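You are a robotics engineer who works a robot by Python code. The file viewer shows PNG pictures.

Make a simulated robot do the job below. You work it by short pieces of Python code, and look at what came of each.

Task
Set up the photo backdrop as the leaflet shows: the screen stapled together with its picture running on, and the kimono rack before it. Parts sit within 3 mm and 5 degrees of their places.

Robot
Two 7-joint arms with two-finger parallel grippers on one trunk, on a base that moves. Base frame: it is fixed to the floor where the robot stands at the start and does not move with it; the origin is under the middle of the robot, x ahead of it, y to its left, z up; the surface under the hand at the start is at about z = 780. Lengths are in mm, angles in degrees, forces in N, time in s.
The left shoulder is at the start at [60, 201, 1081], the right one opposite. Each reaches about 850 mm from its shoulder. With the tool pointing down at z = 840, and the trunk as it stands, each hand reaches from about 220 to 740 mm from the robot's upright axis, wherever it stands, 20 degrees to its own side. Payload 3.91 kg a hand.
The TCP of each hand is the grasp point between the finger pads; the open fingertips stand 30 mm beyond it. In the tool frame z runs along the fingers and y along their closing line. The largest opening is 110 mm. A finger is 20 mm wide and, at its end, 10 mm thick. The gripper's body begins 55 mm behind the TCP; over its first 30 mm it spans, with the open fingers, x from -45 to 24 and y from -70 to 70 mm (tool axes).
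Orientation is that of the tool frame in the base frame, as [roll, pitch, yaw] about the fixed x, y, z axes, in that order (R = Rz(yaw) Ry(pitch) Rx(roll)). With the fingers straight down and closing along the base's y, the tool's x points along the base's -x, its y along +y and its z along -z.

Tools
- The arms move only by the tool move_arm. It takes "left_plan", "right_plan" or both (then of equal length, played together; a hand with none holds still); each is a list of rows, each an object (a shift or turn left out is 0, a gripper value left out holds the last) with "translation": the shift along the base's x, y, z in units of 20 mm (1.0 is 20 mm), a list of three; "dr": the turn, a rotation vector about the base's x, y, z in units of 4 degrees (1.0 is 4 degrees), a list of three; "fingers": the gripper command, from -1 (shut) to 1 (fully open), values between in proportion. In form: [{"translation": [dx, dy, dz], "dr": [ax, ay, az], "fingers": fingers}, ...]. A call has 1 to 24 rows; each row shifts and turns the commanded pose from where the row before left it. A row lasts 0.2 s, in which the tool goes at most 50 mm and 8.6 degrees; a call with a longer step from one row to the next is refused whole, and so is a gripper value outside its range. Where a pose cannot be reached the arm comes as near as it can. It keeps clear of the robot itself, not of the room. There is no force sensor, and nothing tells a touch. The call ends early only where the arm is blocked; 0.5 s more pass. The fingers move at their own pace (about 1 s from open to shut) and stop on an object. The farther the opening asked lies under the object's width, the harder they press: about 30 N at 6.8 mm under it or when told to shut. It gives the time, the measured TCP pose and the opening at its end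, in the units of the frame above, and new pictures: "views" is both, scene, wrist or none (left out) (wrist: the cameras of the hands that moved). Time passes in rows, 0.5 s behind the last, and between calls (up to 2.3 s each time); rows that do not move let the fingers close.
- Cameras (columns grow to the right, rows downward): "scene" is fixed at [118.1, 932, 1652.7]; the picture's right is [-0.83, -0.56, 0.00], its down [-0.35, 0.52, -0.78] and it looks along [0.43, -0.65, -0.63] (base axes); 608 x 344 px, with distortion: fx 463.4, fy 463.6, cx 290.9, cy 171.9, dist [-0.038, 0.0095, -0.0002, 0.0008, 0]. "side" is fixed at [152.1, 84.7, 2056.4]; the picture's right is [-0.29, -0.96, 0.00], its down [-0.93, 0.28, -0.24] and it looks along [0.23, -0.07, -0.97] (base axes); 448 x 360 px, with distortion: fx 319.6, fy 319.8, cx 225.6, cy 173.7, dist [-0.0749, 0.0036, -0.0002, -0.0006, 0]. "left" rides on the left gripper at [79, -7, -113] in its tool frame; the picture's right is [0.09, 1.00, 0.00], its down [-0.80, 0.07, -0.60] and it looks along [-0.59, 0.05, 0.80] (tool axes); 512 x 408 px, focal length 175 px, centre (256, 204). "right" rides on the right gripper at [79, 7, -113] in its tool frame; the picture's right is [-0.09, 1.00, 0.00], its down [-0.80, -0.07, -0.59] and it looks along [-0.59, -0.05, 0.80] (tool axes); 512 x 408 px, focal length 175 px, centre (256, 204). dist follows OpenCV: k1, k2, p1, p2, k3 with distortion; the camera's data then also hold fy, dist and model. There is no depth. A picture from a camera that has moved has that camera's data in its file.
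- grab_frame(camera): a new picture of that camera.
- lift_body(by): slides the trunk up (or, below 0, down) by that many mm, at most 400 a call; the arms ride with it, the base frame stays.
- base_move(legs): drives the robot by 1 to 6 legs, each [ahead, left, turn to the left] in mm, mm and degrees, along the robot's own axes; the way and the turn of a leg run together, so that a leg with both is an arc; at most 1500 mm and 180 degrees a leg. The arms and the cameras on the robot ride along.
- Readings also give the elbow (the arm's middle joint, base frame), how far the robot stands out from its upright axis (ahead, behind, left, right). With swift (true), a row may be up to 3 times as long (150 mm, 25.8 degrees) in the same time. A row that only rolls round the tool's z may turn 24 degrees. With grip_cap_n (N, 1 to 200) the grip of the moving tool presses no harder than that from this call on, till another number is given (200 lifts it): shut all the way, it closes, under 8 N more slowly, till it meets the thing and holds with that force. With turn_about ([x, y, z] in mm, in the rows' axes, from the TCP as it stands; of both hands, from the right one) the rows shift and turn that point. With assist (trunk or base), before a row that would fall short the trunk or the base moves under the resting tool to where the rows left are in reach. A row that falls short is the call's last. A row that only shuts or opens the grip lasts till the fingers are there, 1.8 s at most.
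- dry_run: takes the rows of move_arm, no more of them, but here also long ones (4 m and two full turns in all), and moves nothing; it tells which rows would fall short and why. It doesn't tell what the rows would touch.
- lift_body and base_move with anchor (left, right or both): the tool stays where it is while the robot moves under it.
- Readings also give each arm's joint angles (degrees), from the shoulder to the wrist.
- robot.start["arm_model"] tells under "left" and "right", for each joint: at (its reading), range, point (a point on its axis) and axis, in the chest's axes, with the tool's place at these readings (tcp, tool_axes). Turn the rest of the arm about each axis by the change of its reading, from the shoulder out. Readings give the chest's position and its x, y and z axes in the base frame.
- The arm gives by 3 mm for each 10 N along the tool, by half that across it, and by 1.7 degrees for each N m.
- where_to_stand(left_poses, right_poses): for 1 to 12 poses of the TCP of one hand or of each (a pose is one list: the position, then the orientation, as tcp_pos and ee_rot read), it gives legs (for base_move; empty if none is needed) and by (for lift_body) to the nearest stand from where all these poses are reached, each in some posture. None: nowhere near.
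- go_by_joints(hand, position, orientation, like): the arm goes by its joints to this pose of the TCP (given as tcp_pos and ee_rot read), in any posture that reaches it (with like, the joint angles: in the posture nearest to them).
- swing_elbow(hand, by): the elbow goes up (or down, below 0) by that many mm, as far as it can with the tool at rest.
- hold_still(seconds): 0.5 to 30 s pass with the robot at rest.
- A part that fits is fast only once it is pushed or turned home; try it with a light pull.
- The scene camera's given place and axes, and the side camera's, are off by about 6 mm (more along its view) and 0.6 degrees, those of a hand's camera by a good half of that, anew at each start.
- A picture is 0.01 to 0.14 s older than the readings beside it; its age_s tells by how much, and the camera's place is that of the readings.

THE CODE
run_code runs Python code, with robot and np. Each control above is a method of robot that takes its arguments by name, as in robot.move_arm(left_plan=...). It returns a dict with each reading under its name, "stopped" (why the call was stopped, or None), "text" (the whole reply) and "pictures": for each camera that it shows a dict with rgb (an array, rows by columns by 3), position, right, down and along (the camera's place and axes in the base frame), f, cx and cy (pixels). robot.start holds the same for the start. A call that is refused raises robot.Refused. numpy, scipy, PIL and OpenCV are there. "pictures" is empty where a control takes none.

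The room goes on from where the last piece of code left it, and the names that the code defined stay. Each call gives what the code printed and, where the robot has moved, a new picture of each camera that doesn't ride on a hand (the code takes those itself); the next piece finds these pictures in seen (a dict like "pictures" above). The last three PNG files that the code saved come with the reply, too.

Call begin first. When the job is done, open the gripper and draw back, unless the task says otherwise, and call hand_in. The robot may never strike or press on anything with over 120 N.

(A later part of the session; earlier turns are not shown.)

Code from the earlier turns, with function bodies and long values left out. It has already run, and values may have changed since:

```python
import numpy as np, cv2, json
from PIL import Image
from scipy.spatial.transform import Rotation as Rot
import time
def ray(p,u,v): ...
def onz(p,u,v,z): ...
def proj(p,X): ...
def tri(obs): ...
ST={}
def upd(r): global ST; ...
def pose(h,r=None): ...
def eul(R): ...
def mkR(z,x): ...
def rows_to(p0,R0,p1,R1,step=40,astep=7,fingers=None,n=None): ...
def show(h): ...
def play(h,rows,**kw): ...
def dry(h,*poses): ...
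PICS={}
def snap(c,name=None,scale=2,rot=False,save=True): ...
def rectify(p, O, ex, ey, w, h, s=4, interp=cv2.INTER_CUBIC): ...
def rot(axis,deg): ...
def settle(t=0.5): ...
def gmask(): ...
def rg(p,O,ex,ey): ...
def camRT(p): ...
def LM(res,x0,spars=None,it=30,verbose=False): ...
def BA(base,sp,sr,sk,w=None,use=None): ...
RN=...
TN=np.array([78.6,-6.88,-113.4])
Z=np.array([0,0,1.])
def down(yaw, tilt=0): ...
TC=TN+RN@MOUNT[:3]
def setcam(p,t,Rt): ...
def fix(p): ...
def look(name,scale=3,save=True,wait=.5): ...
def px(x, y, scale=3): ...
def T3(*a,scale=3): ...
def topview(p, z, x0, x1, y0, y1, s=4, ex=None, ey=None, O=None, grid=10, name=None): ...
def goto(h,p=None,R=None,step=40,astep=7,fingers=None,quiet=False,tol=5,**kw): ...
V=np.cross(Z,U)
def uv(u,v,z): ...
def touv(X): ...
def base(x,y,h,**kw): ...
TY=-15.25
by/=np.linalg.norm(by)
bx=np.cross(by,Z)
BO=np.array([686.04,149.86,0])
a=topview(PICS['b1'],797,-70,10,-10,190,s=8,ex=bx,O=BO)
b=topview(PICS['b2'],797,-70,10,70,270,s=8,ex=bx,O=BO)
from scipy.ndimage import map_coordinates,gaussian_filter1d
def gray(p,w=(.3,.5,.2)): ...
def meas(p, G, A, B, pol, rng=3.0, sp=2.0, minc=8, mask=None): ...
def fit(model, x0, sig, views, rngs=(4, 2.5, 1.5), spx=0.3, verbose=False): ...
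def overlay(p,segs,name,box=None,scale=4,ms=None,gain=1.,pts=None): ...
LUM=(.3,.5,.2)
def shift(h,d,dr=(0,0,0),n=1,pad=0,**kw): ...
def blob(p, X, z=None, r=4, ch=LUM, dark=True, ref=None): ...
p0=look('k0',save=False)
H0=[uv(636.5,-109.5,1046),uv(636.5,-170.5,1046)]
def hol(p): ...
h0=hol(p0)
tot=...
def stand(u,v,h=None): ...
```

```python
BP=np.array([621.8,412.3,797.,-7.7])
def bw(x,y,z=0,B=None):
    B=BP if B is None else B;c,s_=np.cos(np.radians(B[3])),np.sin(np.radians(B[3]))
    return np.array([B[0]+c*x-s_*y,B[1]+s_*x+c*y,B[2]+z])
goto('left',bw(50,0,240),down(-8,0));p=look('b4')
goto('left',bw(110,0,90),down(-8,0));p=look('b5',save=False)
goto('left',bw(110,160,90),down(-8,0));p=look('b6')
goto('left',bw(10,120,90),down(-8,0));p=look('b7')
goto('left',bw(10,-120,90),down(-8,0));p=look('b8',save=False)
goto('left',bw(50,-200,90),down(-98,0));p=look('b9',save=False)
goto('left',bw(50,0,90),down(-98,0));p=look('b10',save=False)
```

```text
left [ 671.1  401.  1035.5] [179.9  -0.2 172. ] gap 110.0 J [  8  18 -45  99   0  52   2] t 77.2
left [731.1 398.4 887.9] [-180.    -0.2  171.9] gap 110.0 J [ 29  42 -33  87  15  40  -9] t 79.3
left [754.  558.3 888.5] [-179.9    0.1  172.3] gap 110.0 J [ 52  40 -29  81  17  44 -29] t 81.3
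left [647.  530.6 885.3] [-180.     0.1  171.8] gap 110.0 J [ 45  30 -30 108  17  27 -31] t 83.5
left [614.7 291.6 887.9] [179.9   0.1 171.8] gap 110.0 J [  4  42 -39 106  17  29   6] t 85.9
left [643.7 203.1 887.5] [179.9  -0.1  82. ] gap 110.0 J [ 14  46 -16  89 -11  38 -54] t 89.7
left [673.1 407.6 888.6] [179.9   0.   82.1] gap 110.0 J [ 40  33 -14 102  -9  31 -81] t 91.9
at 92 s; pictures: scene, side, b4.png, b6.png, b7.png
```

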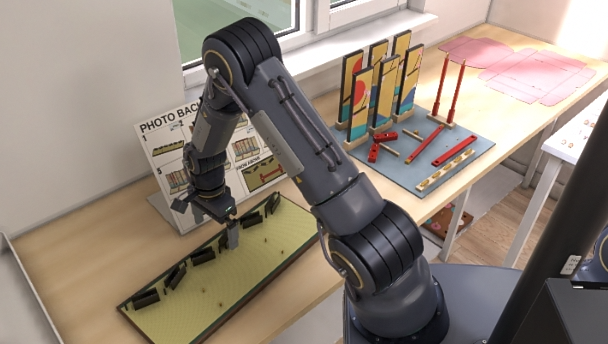

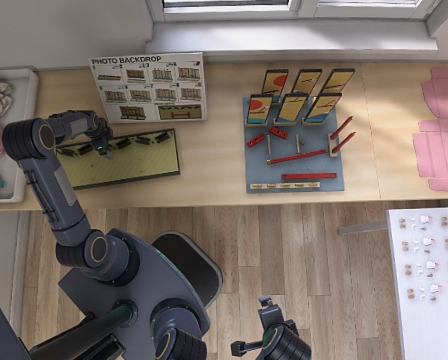

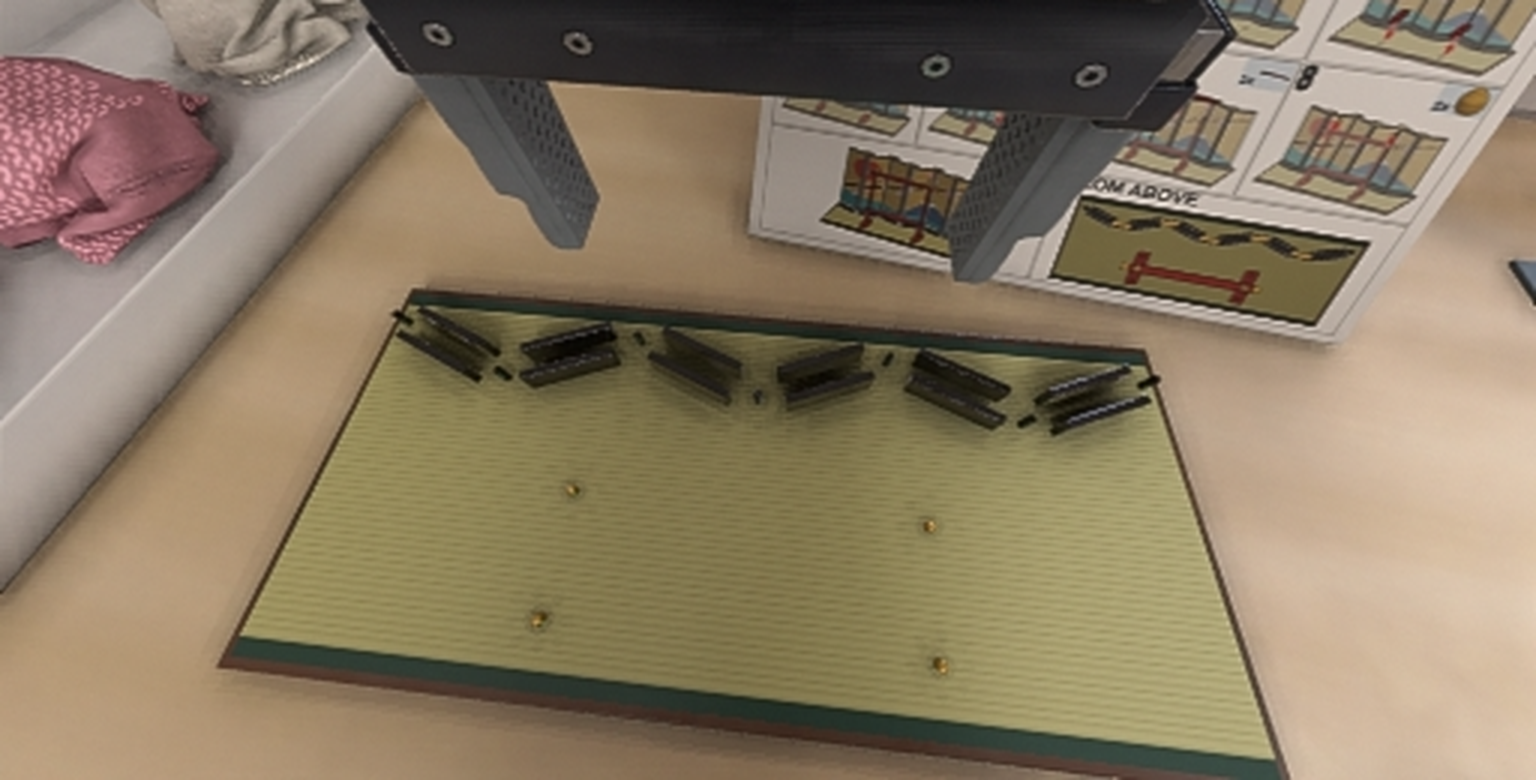

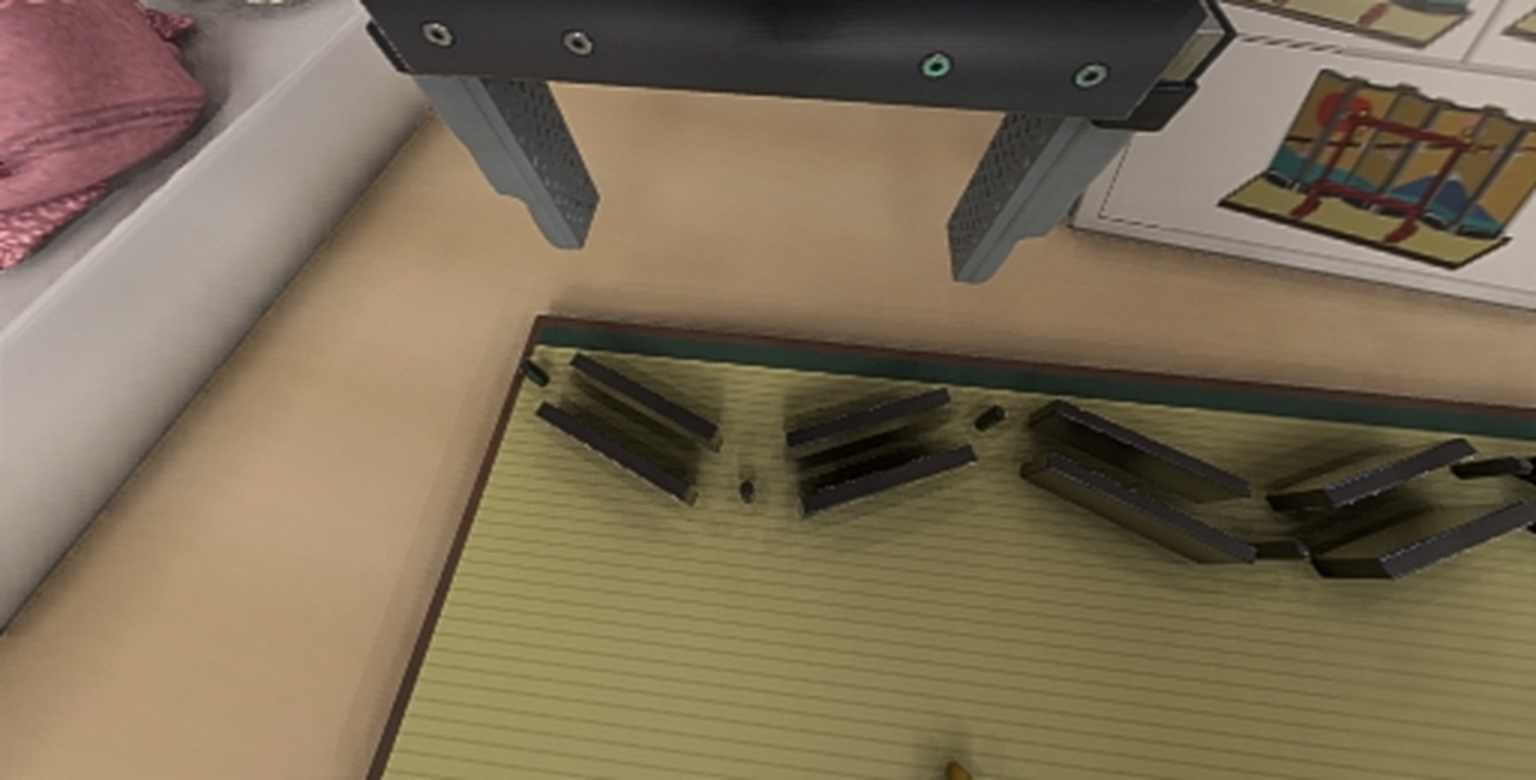

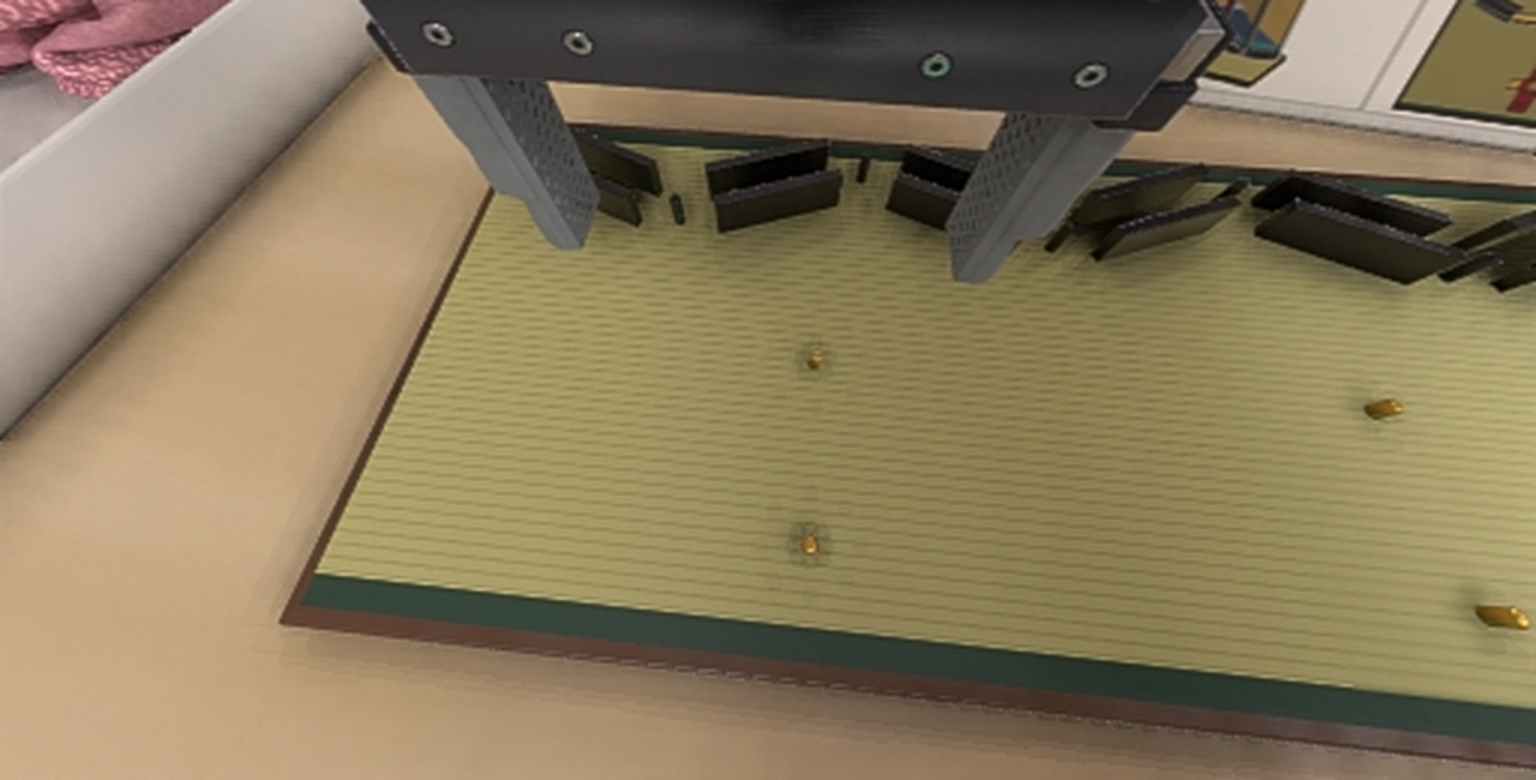

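```python
import itertools
SG=np.array(list(itertools.product((-1,1),repeat=3)),float)
def boxpts(c,R,h): return np.array(c)+(SG*h)@np.array(R).T
def hullfill(im,p,pts,val,S=4):
    pts=np.array(pts,float);zc=(pts-p['position'])@p['along']
    if zc.max()<15: return
    if zc.min()<15:
        a=pts[zc>=15];b=pts[zc<15];za=zc[zc>=15];zb=zc[zc<15]
        pts=np.vstack([a]+[a+(bb-a)*((za-15)/(za-z_))[:,None] for bb,z_ in zip(b,zb)])
    q=np.clip(((proj(p,pts)+.5)*S-.5),-3e4,3e4).astype(np.float32)
    cv2.fillConvexPoly(im,np.round(cv2.convexHull(q)*4).astype(np.int32),val,shift=2)
def gripboxes(p):
    t,R=p['T'];g=p.get('gap',110)/2;out=[]
    for s_ in(-1,1):
        out.append(boxpts(t+R@[0,s_*(g+5.5),14],R,[11.5,6.5,17.5]));out.append(boxpts(t+R@[0,s_*(g+10),-26],R,[13,11,35]))
    return out
def sil(p,c,R,h):
    # silhouette edges of box, with outward direction
    R=np.array(R);o=R.T@(p['position']-c);h=np.array(h,float);out=[]
    for ax in range(3):
        i,j=[k for k in range(3) if k!=ax]
        for si in(-1,1):
            for sj in(-1,1):
                if (si*o[i]>h[i])!=(sj*o[j]>h[j]):
                    out.append((ax,i,j,si,sj))
    return out
def boxedge(c,R,h,e,trim=.8):
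    ax,i,j,si,sj=e;m=c+R[:,i]*si*h[i]+R[:,j]*sj*h[j];d=R[:,ax]*(h[ax]-min(trim,h[ax]*.3))
    return m-d,m+d,R[:,i]*si+R[:,j]*sj
class Free:
    def __init__(s,im,occ=None): s.im=im;s.occ=occ
    def __call__(s,q,n):
        ok=np.ones(len(q),bool)
        def at(im,c):
            c=np.clip(((c+.5)*4).astype(int),0,[2047,1631]);return im[c[:,1],c[:,0]]>0
        if s.im is not None:
            for k in(1.2,2.8): ok&=at(s.im,q+k*n)
        if s.occ is not None:
            for k in(-2,0,2): ok&=~at(s.occ,q+k*n)
        return ok
import inspect
def meas(p,G,A,B,pol,rng=3.,sp=2.,minc=6,mask=None):
    A=np.array(A,float);B=np.array(B,float)
    za=(A-p['position'])@p['along'];zb=(B-p['position'])@p['along']
    if za<20 or zb<20: return None
    a,b=proj(p,[A,B]);L=np.linalg.norm(b-a);n=max(1,int(L/sp))
    if L>4000 or L<.5: return None
    s=(np.arange(n)+.5)/n
    q=a+s[:,None]*(b-a);tg=(b-a)/L;nr=np.array([-tg[1],tg[0]])
    if pol is not None:
        M=(A+B)/2;d=proj(p,M+np.array(pol)*.1)[0]-proj(p,M)[0]
        if d@nr<0: nr=-nr
    ok=(q[:,0]>rng+2)&(q[:,0]<G.shape[1]-3-rng)&(q[:,1]>rng+2)&(q[:,1]<G.shape[0]-3-rng)
    if mask is not None: ok&=mask(q,nr)
    if not ok.any(): return None
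    q,t=q[ok],s[ok]
    o=np.arange(-rng-1.5,rng+1.51,.25)
    P=np.zeros((len(q),len(o)))
    for k in(-.67,0,.67):
        c=q[:,None]+o[None,:,None]*nr+k*tg;P+=map_coordinates(G,[c[...,1],c[...,0]],order=1,mode='nearest')/3
    g=gaussian_filter1d(P,2,axis=1,order=1)*4
    if pol is None: g=abs(g)
    i=6+np.argmax(g[:,6:-6],1);r=np.arange(len(q))
    y0,y1,y2=g[r,i-1],g[r,i],g[r,i+1];den=y0-2*y1+y2
    ok=(y1>minc)&(y1>=y0)&(y1>=y2)&(den<0)
    off=o[i]+.25*np.where(ok,(y0-y2)/(2*np.where(den<0,den,-1)),0)
    if not ok.any(): return None
    return dict(t=t[ok],q=(q+off[:,None]*nr)[ok],n=np.tile(nr,(ok.sum(),1)),off=off[ok],g=y1[ok])
def fit(model,x0,sig,maskf,rngs=(4,2.5,1.5),spx=.3,xs=None,minc=6):
    # model(x)-> list over views of (cam,[(A,B,pol,chan)...]); maskf(x,vi,cam)-> mask
    x0=np.array(x0,float);x=x0.copy() if xs is None else np.array(xs,float);sig=np.array(sig,float);Gs={}
    for rng in rngs:
        ms=[];M=model(x)
        for vi,(cam,segs) in enumerate(M):
            mk=maskf(x,vi,cam)
            for si,(A,B,pol,ch) in enumerate(segs):
                if (vi,ch) not in Gs: Gs[vi,ch]=gray(cam,ch)
                m=meas(cam,Gs[vi,ch],A,B,pol,rng,mask=mk,minc=minc)
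                if m: ms.append((vi,si,m))
        per=[]
        for vi in range(len(M)):
            mm=[(si,m) for v_,si,m in ms if v_==vi]
            per.append(None if not mm else (np.concatenate([[si]*len(m['t']) for si,m in mm]),np.vstack([m['q'] for si,m in mm]),np.vstack([m['n'] for si,m in mm])))
        def raw(x):
            out=[]
            for (cam,segs),pv in zip(model(x),per):
                if pv is None: continue
                si,q,n=pv;a=proj(cam,[s_[0] for s_ in segs])[si];b=proj(cam,[s_[1] for s_ in segs])[si]
                tg=b-a;tg/=np.linalg.norm(tg,axis=1,keepdims=True);nr=np.stack([-tg[:,1],tg[:,0]],1);nr*=np.sign((nr*n).sum(1))[:,None]
                out.append(((q-a)*nr).sum(1))
            return np.concatenate(out)
        for c in (rng/2,.5):
            r=raw(x);w=1/(1+(r/c)**2)**.75
            x,_,H=LM(lambda x:np.r_[raw(x)*w/spx,(x-x0)/sig],x,it=3)
    r=raw(x);k=0;rep=[]
    for vi,si,m in ms:
        n=len(m['t']);m['r']=r[k:k+n];rep.append((vi,si,n,round(float(np.median(r[k:k+n])),2)));k+=n
    return x,dict(sd=np.sqrt(np.diag(np.linalg.inv(H))),mad=np.median(abs(r)),n=len(r),ms=ms,rep=rep)
def rz(d):
    c,s_=np.cos(np.radians(d)),np.sin(np.radians(d));return np.array([[c,-s_,0],[s_,c,0],[0,0,1.]])
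def rv(v): return cv2.Rodrigues(np.radians(np.array(v,float)))[0]
def toframe(p,O,R):
    # the picture with its pose expressed in the frame (O,R)
    q=dict(p);t,Rt=p['T'];setcam(q,R.T@(t-O),R.T@Rt);return q
def perturb(p,d):
    q=dict(p);t,Rt=p['T'];R2=rv(d[3:])@Rt;setcam(q,p['position']+d[:3]-R2@TC,R2);return q
G0=np.array([88,248,61.3,23,6.9,4,28,79.87,0,0.])  # ax, ay, xs, hc, g, t, lc, pitch, yoff, edge bias
def slot(k,G):
    return np.array([G[2],G[8]+(3.5-k)*G[7],0]),rz(-20 if k%2 else 20)   # local x = back normal, y = along (left)
def cheeks(G):
    out=[]
    for k in range(1,7):
        c,R=slot(k,G)
        for s_ in(-1,1): out.append((c+R[:,0]*s_*(G[4]+G[5]/2)+Z*G[3]/2,R,np.array([G[5]/2,G[6],G[3]/2])))
    return out
def stops(G): return [np.array([G[2]+(14.54 if i%2==0 else -14.54),G[8]+(3-i)*G[7],0]) for i in range(7)]
GRN=(.45,.55,0.)
def board_segs(G,sils):
    ax,ay=G[:2];segs=[]
    for s_ in(-1,1):
        ys=np.linspace(-ay+4,ay-4,7)
        for a,b in zip(ys[:-1],ys[1:]): segs.append(((s_*ax,a,0),(s_*ax,b,0),(-s_,0,0),GRN))
        for a,b in((-ax+3,0),(0,ax-3)): segs.append(((a,s_*ay,0),(b,s_*ay,0),(0,-s_,0),GRN))
    for (c,R,h),es in zip(cheeks(G),sils):
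        for e in es: segs.append(boxedge(c,R,h,e)+(GRN,))
    return segs
def board_mask(cam,G,occ_boxes=()):
    im=np.zeros((1632,2048),np.uint8)
    hullfill(im,cam,[(a*G[0],b*G[1],0) for a in(-1,1) for b in(-1,1)],1)
    for c,R,h in cheeks(G): hullfill(im,cam,boxpts(c,R,h),0)
    for k in range(1,7):
        c,R=slot(k,G);hullfill(im,cam,boxpts(c,R,[G[4],G[6]-3,.1]),0)
    for c in stops(G): hullfill(im,cam,boxpts(c+Z*12,np.eye(3),[2.5,2.5,12]),0)
    occ=np.zeros_like(im);occ[215*4:]=1
    for b in list(gripboxes(cam))+list(occ_boxes): hullfill(occ,cam,b,1)
    return Free(im,occ)
def loc_board(p,G,occ=(),rngs=(5,3,1.5),sig=(2,2,1.5,.08,.08,.2),xs=None):
    q=toframe(p,BP[:3],rz(BP[3]));sils=[sil(q,*b) for b in cheeks(G)];segs=board_segs(G,sils)
    x,inf=fit(lambda x:[(perturb(q,x),segs)],np.zeros(6),sig,lambda x,vi,cam:board_mask(cam,G,occ(cam) if callable(occ) else occ),rngs,xs=xs)
    inf['segs']=segs;inf['x']=x
    return perturb(q,x),inf
names=['b%d'%i for i in range(11)];BL={}
for n in names:
    q,inf=loc_board(PICS[n],G0);BL[n]=(q,inf);print(n,inf['x'],inf['n'],round(inf['mad'],2))
q,inf=BL['b4'];overlay(q,inf['segs'],'o1',scale=3,ms=inf['ms']);
q,inf=BL['b10'];overlay(q,inf['segs'],'o2',scale=3,ms=inf['ms']);
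```

```text
b0 [ 0.97 -0.1  -1.25  0.01  0.07 -0.03] 326 0.11
b1 [ 2.06  1.01 -0.04 -0.25  0.45  0.05] 529 0.18
b2 [ 1.43  0.06 -0.08 -0.03  0.37  0.13] 587 0.21
b3 [ 1.31 -0.58  0.22  0.    0.08  0.09] 335 0.1
b4 [-0.48 -1.76 -1.64  0.15 -0.02  0.1 ] 479 0.21
b5 [ 0.95 -1.96 -0.71  0.09  0.25  0.05] 654 0.18
b6 [ 0.38 -3.94  0.43  0.32  0.22  0.03] 514 0.17
b7 [-2.8  -3.06  1.83 -0.11 -0.18  0.04] 420 0.16
b8 [-1.34  1.52  2.37 -0.09 -0.07  0.08] 380 0.13
b9 [ 3.24  0.37  1.11  0.06  1.02 -0.  ] 378 0.21
b10 [ 0.74 -2.33  2.07  0.04  0.42 -0.03] 336 0.19
at 92 s; pictures: o1.png, o2.png
```

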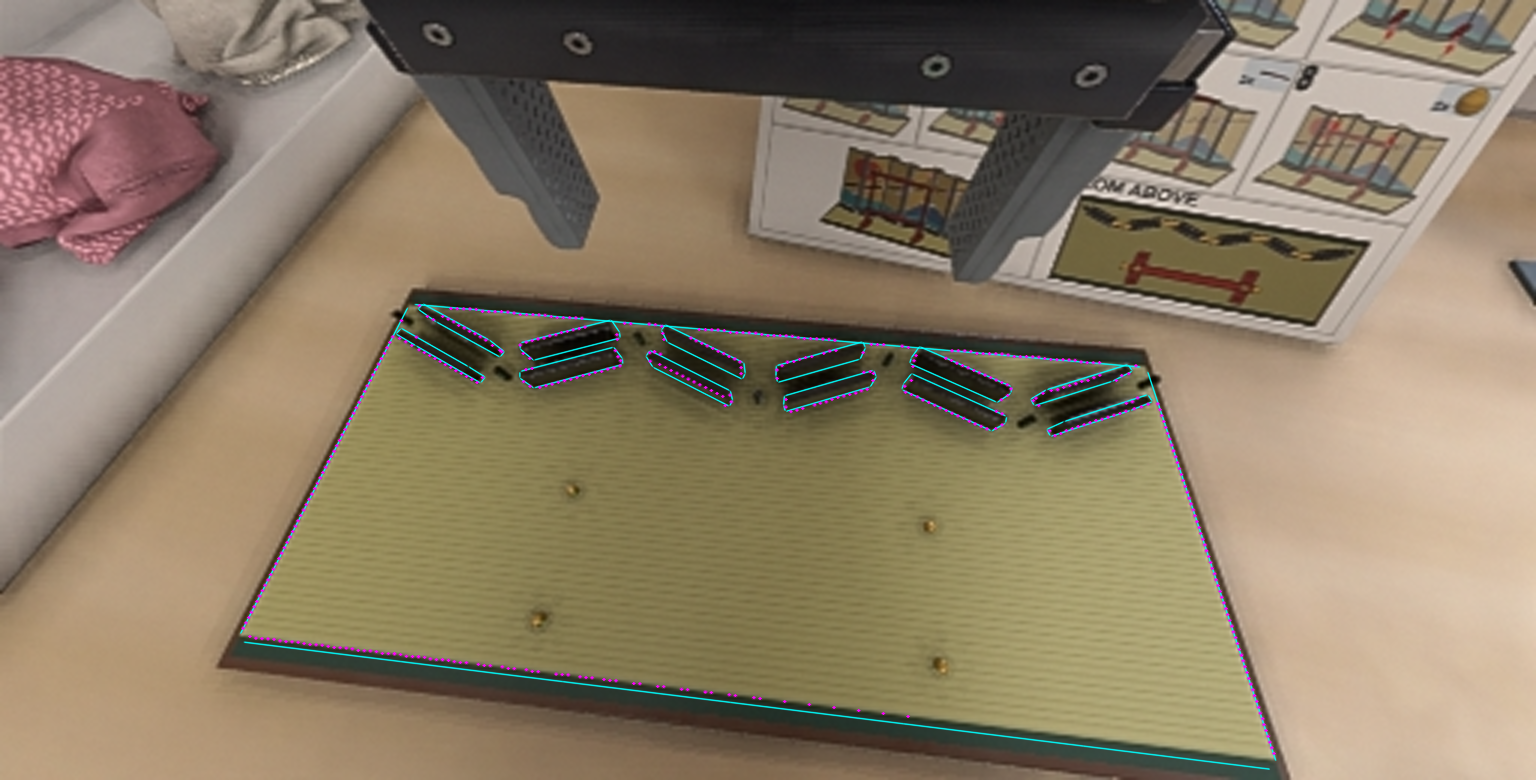

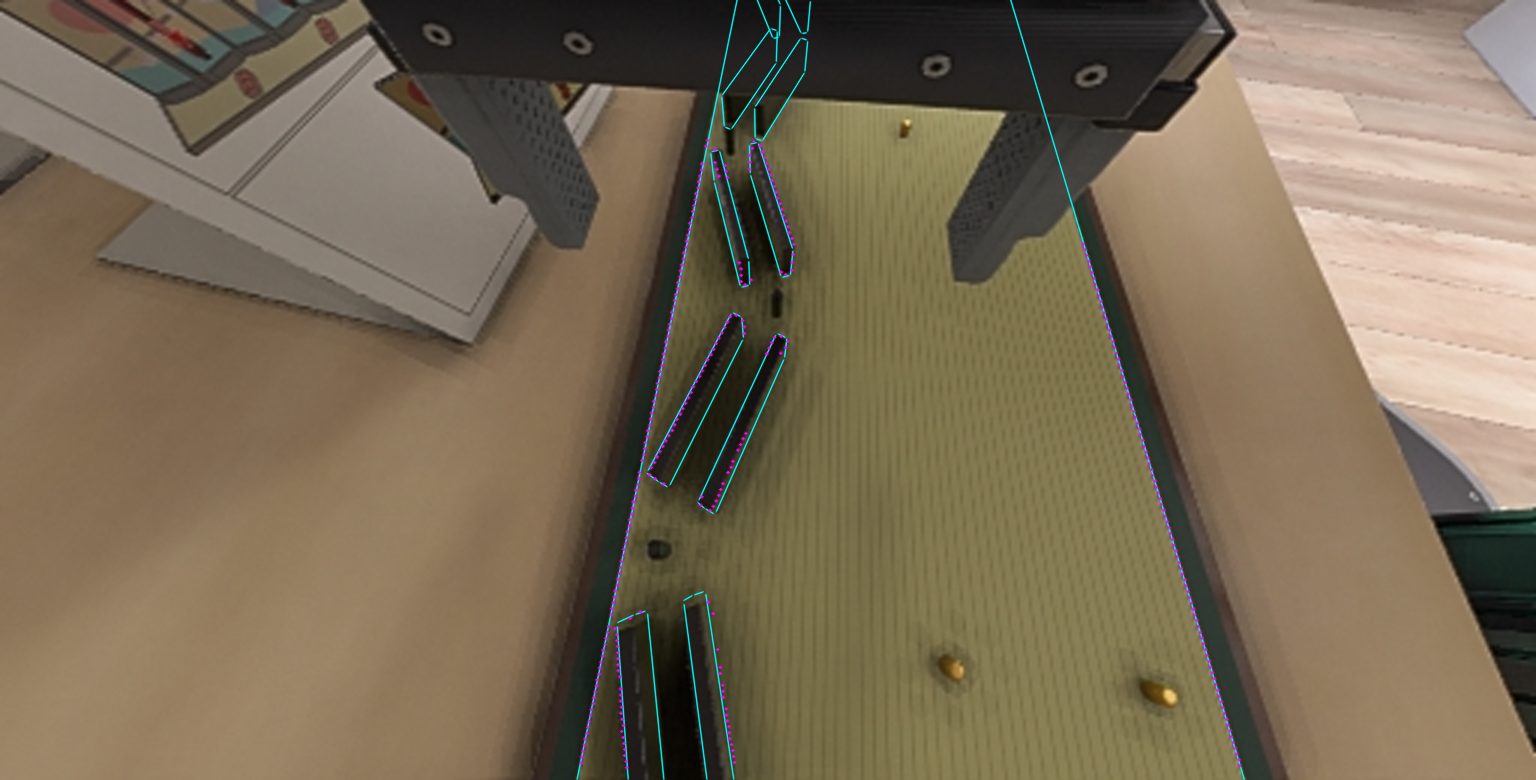

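```python
t0=time.time()
Q=[toframe(PICS[n],BP[:3],rz(BP[3])) for n in names]
G1=G0.copy();G1[0]=86.5;G1[2]=59.8
SIL=[[sil(q,*b) for b in cheeks(G0)] for q in Q]
_cache={}
def bmodel(x):
    G=x[:10];key=G.tobytes()
    if key not in _cache:
        if len(_cache)>30:_cache.clear()
        _cache[key]=[board_segs(G,s_) for s_ in SIL]
    out=[]
    for i,q in enumerate(Q):
        q2=toframe(q,x[10:13],rz(x[13]));out.append((perturb(q2,x[14+6*i:20+6*i]),_cache[key][i]))
    return out
x0=np.r_[G1,1.5,0,0,0,np.zeros(6*len(Q))]
xs=x0.copy()
for i,n in enumerate(names): xs[14+6*i+1]=BL[n][1]['x'][1]
sig=np.r_[3,3,3,2,1,1,2,.5,1,.01,5,5,5,1,np.tile([1.2,1.2,.8,.06,.06,.12],len(Q))]
xb,inf=fit(bmodel,x0,sig,lambda x,vi,cam:board_mask(cam,x[:10]),(4,2,1.5),xs=xs)
print(xb[:14],inf['sd'][:14],inf['mad'],time.time()-t0);print(xb[14:].reshape(-1,6))
M=bmodel(xb)
a=overlay(*M[1],None,scale=3,ms=[m for m in inf['ms'] if m[0]==1],gain=1.4);b=overlay(*M[10],None,scale=3,ms=[m for m in inf['ms'] if m[0]==10],gain=1.4)
Image.fromarray(np.vstack([a[300:],b])).save('o1.png')
```

```text
[ 87.29 249.82  59.87  23.53   6.62   4.3   27.59  80.7   -0.04   0.     1.46   1.5   -1.17  -0.03] [0.21 0.59 0.14 0.08 0.02 0.02 0.07 0.19 0.04 0.01 0.37 0.38 0.56 0.04] 0.11309811955388299 12.277196407318115
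[[-0.41  0.03 -0.91  0.07  0.01 -0.06]
 [ 0.65  0.17  0.04 -0.    0.03  0.04]
 [ 0.04  0.39  0.2   0.04 -0.01  0.1 ]
 [ 0.25  0.13  0.31  0.05  0.06  0.05]
 [-0.65  0.5  -0.32  0.05 -0.03 -0.03]
 [-0.46 -0.08  0.03 -0.01 -0.13  0.01]
 [-0.61 -0.24  0.75  0.09 -0.07 -0.  ]
 [ 0.06 -0.28  0.49  0.02 -0.   -0.  ]
 [ 0.85 -0.06 -0.    0.04 -0.03  0.05]
 [ 0.32  0.42 -0.41 -0.04  0.08 -0.02]
 [-0.02 -1.05 -0.14  0.03 -0.04 -0.18]]
at 92 s; pictures: o1.png
```

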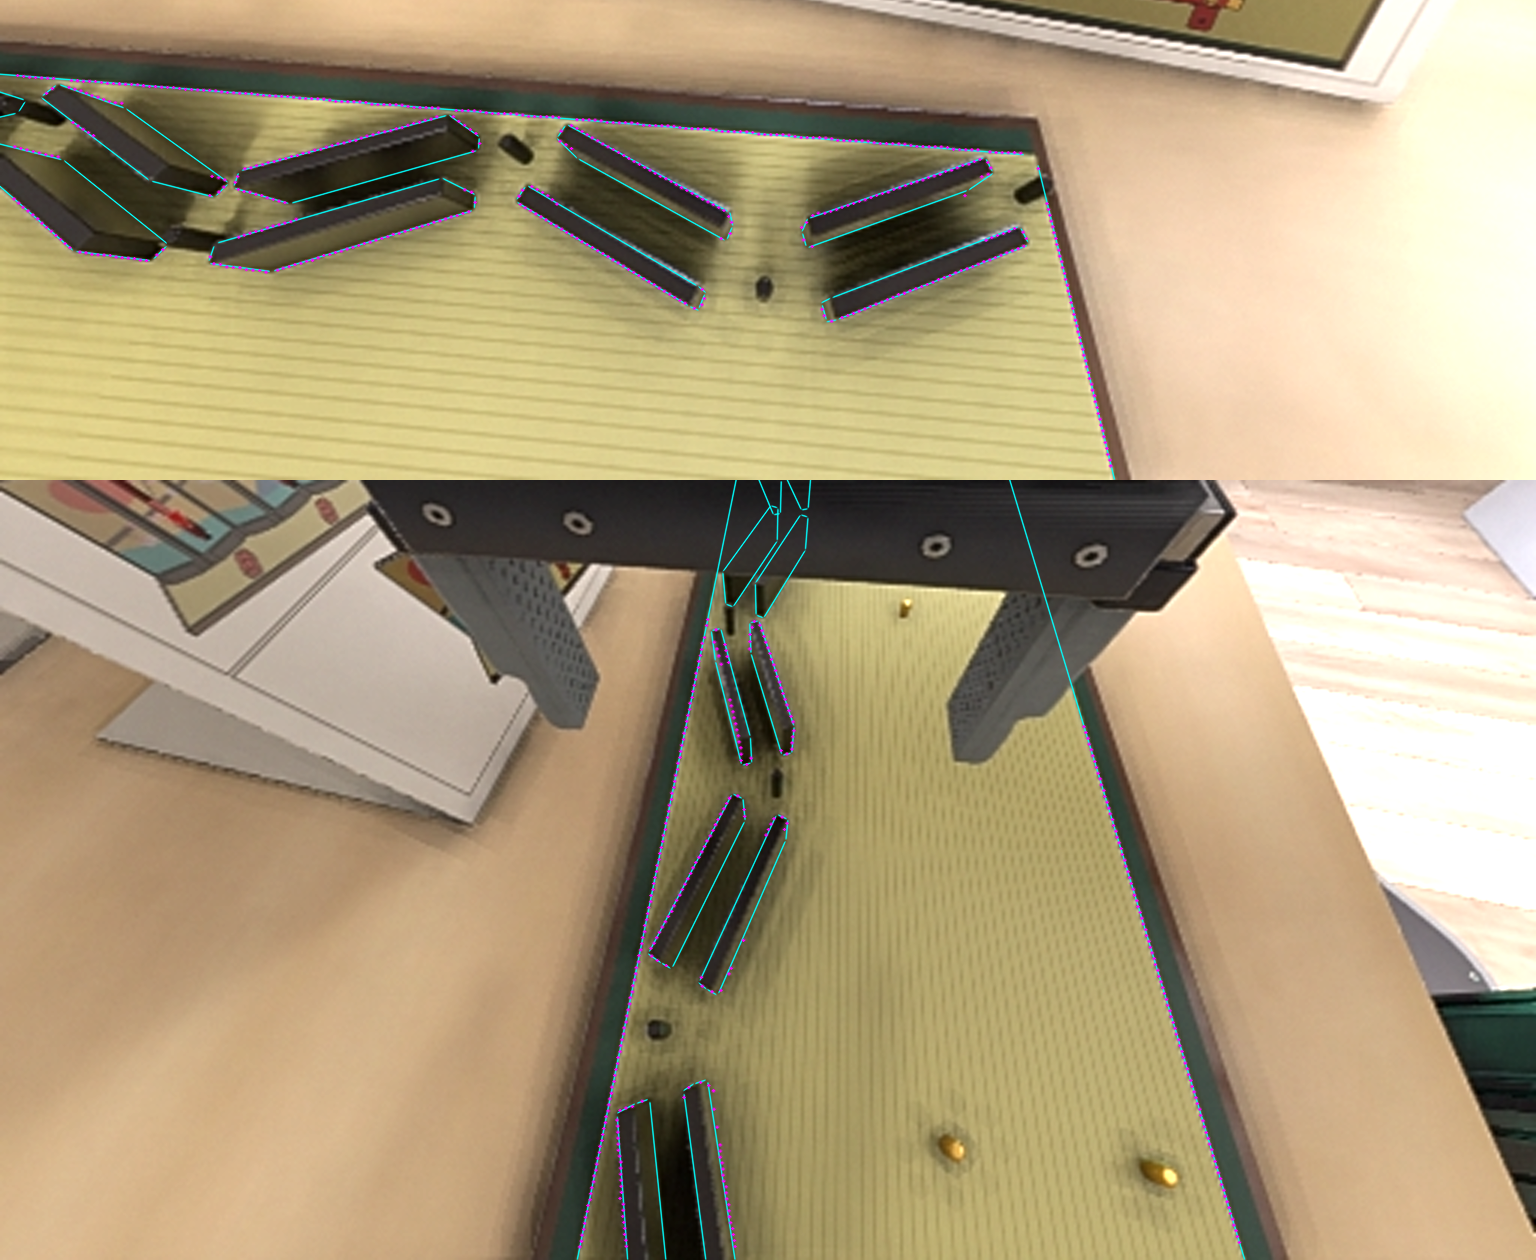

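```python
BP=np.r_[bw(1.46,1.5)[:2],796.,-7.73]
GB=np.array([87.4,250.2,59.95,23.8,6.65,4.25,27.65,80.81,0,0])
def grip(mm,h='left',**kw):
    r=play(h,[{'fingers':float(np.clip(mm/55-1,-1,1))}],**kw);print('gap',ST[h+'_finger_gap']);return r
RP=down(TY-90)
goto('left',uv(500,480,1130),RP,fingers=40/55-1)
stand(15,-140,-45)
PAN={6:(636.5,-139.3),2:(636.5,-18.7),4:(636.5,-260),1:(733,-79),5:(733,-199.6),3:(733,-320.2)}
dry('left',(uv(*PAN[3],1100),RP))
goto('left',uv(*PAN[6],1095),RP);p=look('g0')
```

```text
left [ 608.3  329.8 1128.4] [-179.9    0.2   74.4] gap 39.8 J [ 17   4 -10 100 -18  68 -66] t 94.3
stand [  21.6  -137.46] -45.9 tcp [ 572.62  -91.14 1127.  ]
every row is in reach
left [ 576.3 -302.9 1098.5] [180.   -0.2  74.7] gap 39.8 J [ 16  18  -9  87 -17  67 -64] t 99.0
at 100 s; pictures: scene, side, g0.png
```

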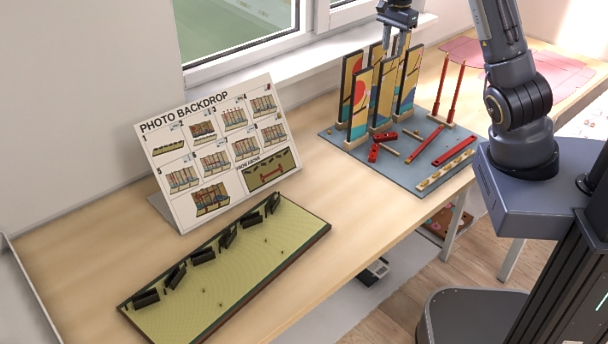

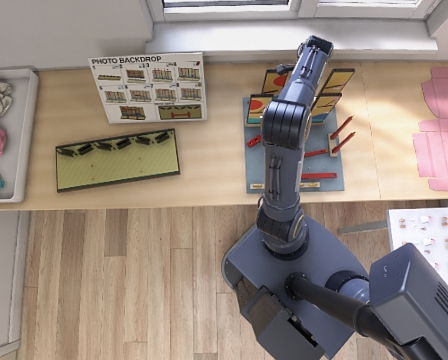

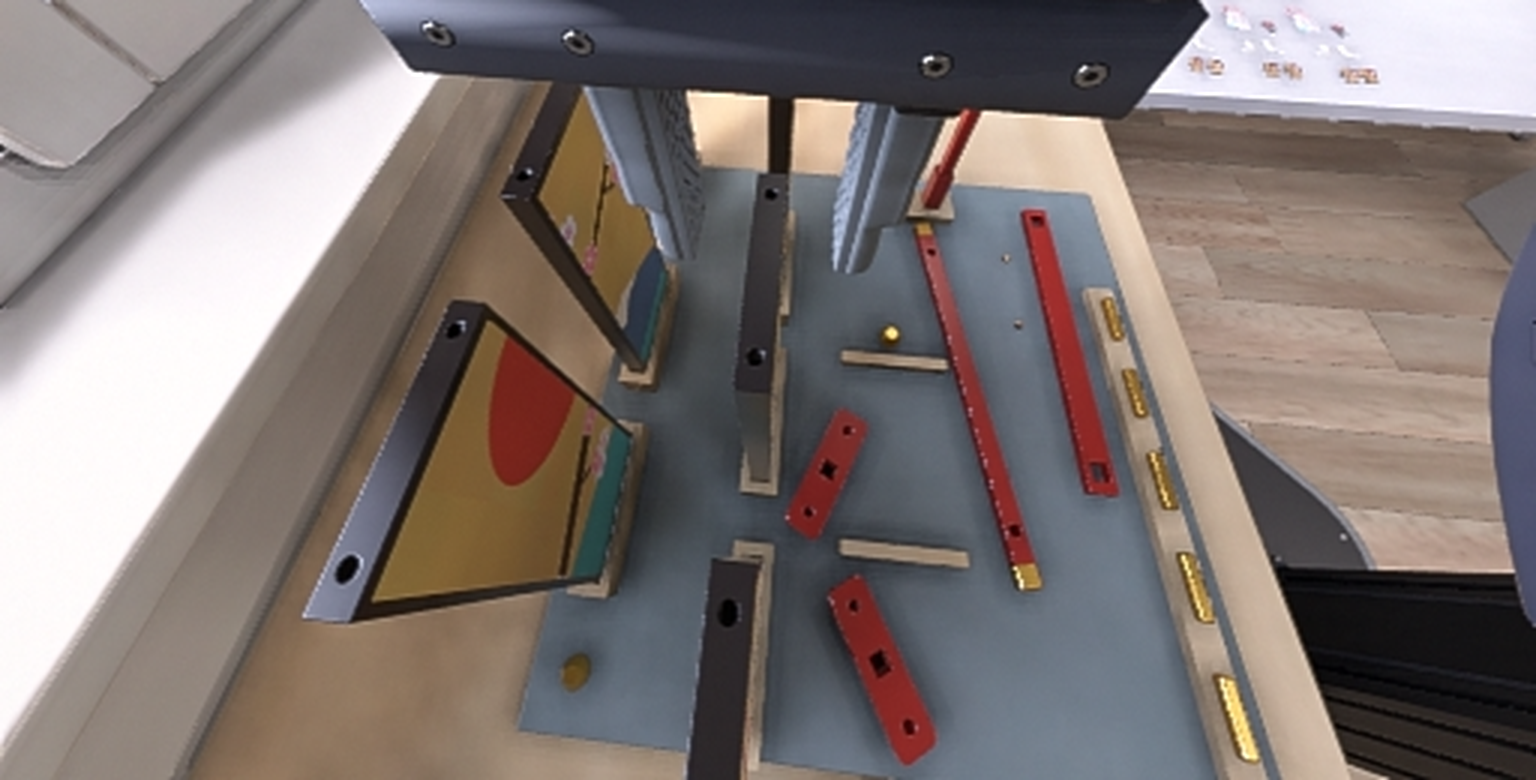

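```python
CMD={}
def resync():
    for h in('left','right'): CMD[h]=pose(h)
resync()
def play(h,rows,**kw):
    for i in range(0,len(rows),24):
        r=upd(robot.move_arm(**{h+'_plan':rows[i:i+24]},**kw))
        p,R=CMD[h]
        for w in rows[i:i+24]:
            p=p+20*np.array(w.get('translation',(0,0,0)));R=rv(4*np.array(w.get('dr',(0,0,0))))@R
        CMD[h]=(p,R)
        if r['stopped'] or 'out of reach' in r['text']:
            print(r['text']); resync(); raise RuntimeError('stopped')
    return r
def goto(h,p=None,R=None,step=40,astep=7,fingers=None,quiet=False,tol=6,**kw):
    p0,R0=CMD[h]
    p=p0 if p is None else np.array(p,float); R=R0 if R is None else R
    r=play(h,rows_to(p0,R0,p,R,step,astep,fingers),**kw)
    if not quiet: show(h)
    p1,R1=pose(h)
    if np.linalg.norm(p1-p)>tol or np.degrees(Rot.from_matrix(R1@R.T).magnitude())>2.5:
        print(r['text']);raise RuntimeError('off pose')
    return r
_stand=stand
def stand(u,v,h=None):
    try: _stand(u,v,h)
    finally: resync()
def rel(d,dr=(0,0,0),step=40,h='left',**kw):
    p,R=CMD[h];return goto(h,p+np.array(d,float),rv(dr)@R,step=step,quiet=True,**kw)
def panel_top(p,k):
    c=uv(*PAN[k],1046);h=[blob(p,c+V*s_*30.2,r=4.2) for s_ in(1,-1)]
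    m=(h[0]+h[1])/2;d=h[0]-h[1];yaw=np.degrees(np.arctan2(-d[1],-d[0]))
    print('panel',k,touv(m),'sep',round(np.linalg.norm(d),2),'yaw',round(yaw,2),'tcp',touv(p['T'][0]),eul(p['T'][1]))
    return m,yaw
m,yaw=panel_top(p,6)
d=m-p['T'][0];d[2]=1026-p['T'][0][2]
rel([d[0],d[1],0]);rel([0,0,d[2]],step=20);p=look('g1');show('left')
```

```text
panel 6 [ 637.33 -140.07 1046.  ] sep 60.56 yaw -105.03 tcp [ 636.05 -141.13 1097.35] [179.95  -0.17  74.76]
left [ 580.1 -302.2 1025. ] [180.   -0.2  74.7] gap 39.8 J [ 20  25 -10  92 -17  55 -64] t 101.9
at 102 s; pictures: scene, side, g1.png
```

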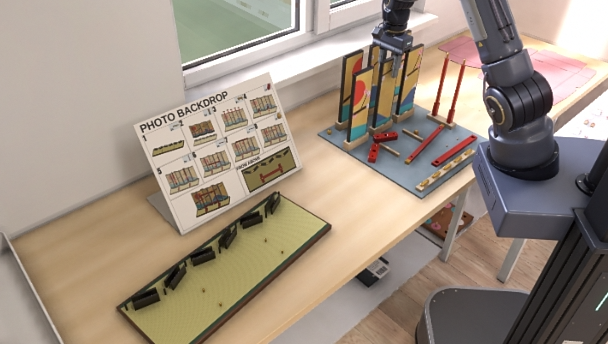

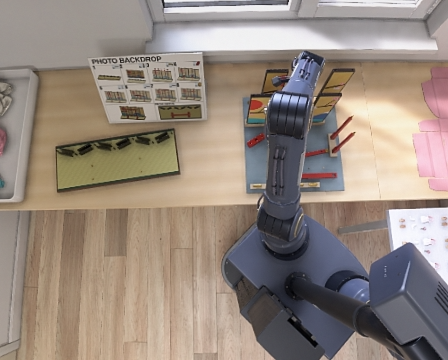

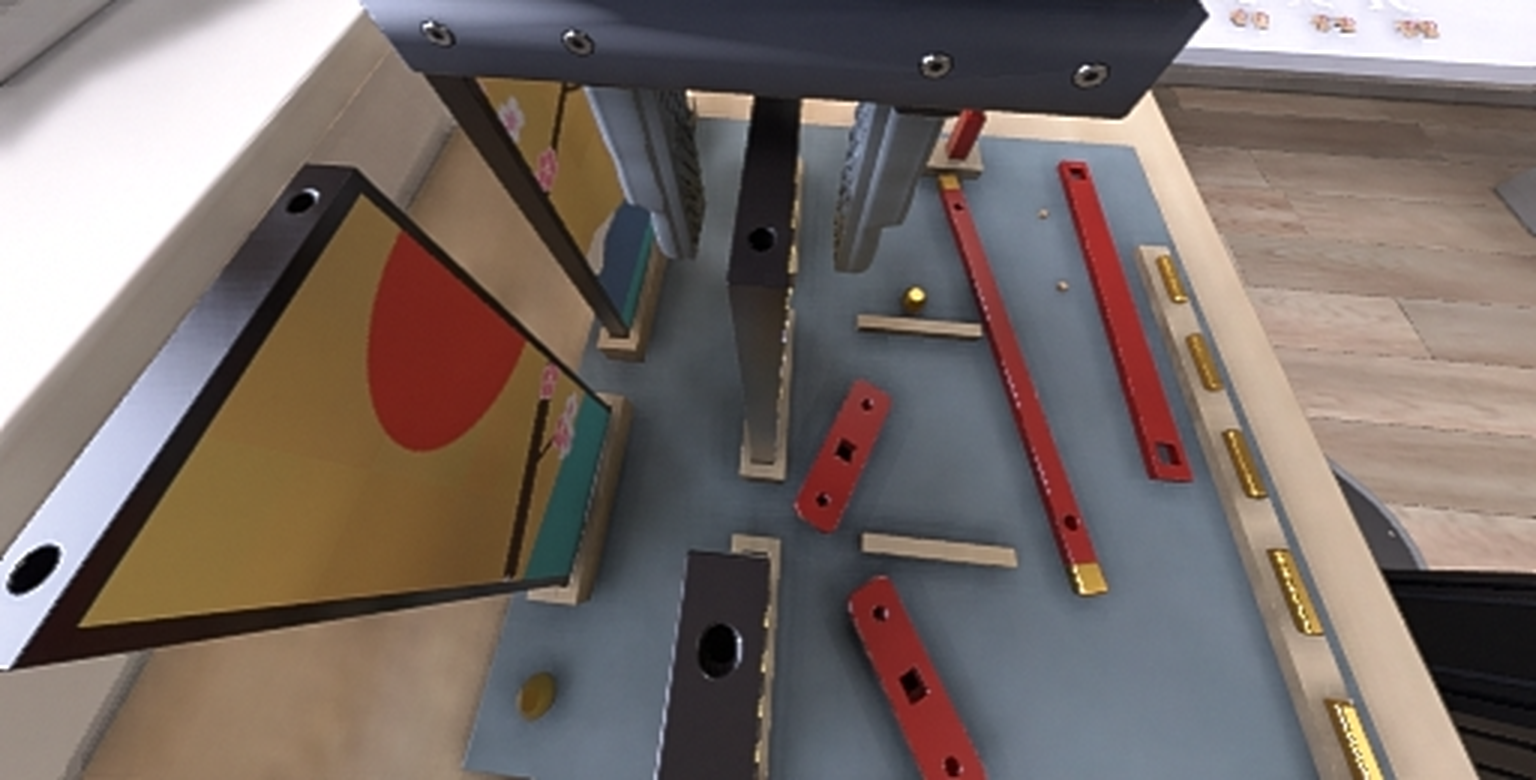

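```python
def intool(p,X): return p['T'][1].T@(np.array(X)-p['T'][0])
h=blob(p,uv(637.3,-109.8,1046),r=4.2);print(intool(p,h))
grip(0);p=look('g2',save=False);h=blob(p,uv(637.3,-109.8,1046),r=4.2);print(intool(p,h))
rel([0,0,30],step=10);rel([0,0,45],step=25);p=look('g3');show('left')
```

```text
[ 29.51  -1.31 -21.3 ]
gap 11.7
[ 29.45   0.26 -20.99]
left [ 577.8 -300.9 1098.6] [-179.9   -0.4   74.7] gap 11.7 J [ 17  18  -9  87 -17  67 -64] t 105.5
at 106 s; pictures: scene, side, g3.png
```

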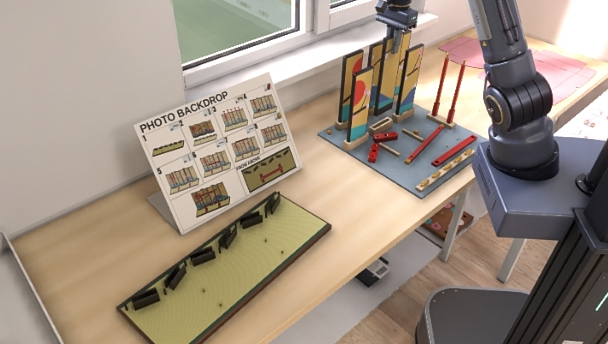

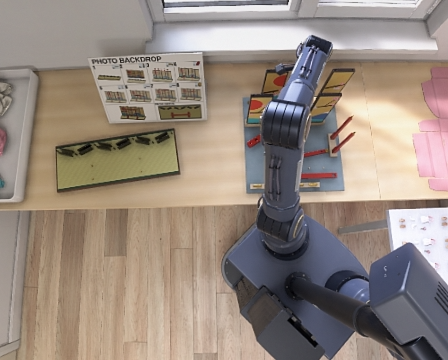

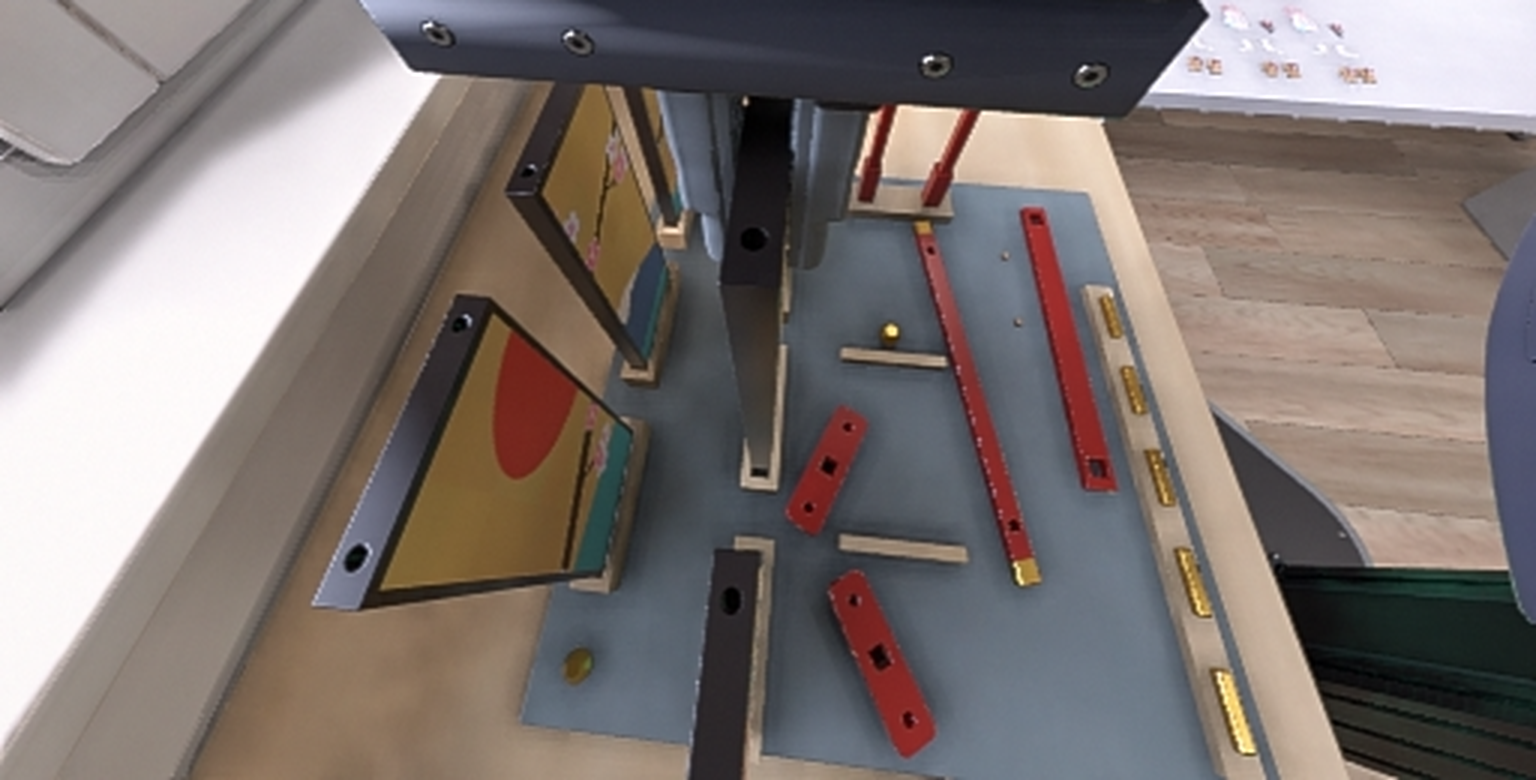

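```python
goto('left',uv(545,-139,1100),RP,step=25);goto('left',uv(530,110,1100),RP,step=30);p=look('h0',save=False)
def tooltf(p):
    q=dict(p);setcam(q,np.zeros(3),np.eye(3));return q
PL=260.
def panel_frame(x):
    # x: top centre offset in tool (3), rotation (3, deg)
    return np.array(x[:3]),rv(x[3:6])
def panel_segs(x):
    c,R=panel_frame(x);P=lambda a,b,d:c+R@[a,b,d];segs=[]
    for s_ in(-1,1):
        for a,b in((2,40),(40,100),(100,170),(170,PL-8)): segs.append((P(40,6*s_,a),P(40,6*s_,b),R@[0,s_,0],LUM))
    segs.append((P(40,-3,PL),P(40,3,PL),R@[1,0,0],LUM))
    return segs
q=tooltf(p);x=np.array([-.7,0,-21,0,0,0.])
a=overlay(q,panel_segs(x),None,box=(226,85,296,200),scale=10,gain=1.3,pts=[(29.5,0,-21),(39.3,6,-21),(39.3,-6,-21)])
b=overlay(q,[],None,box=(226,85,296,200),scale=10,gain=1.3)
Image.fromarray(np.hstack([a,b])).save('o1.png')
```

```text
left [ 488.2 -275.7 1096.1] [-179.9   -0.4   74.7] gap 11.7 J [ 11   6  -8 106 -21  62 -54] t 106.8
left [ 541.3  -32.4 1097.8] [-179.9   -0.4   74.8] gap 11.7 J [  31   -4  -32  106  -13   60 -103] t 109.5
at 110 s; pictures: scene, side, o1.png
```

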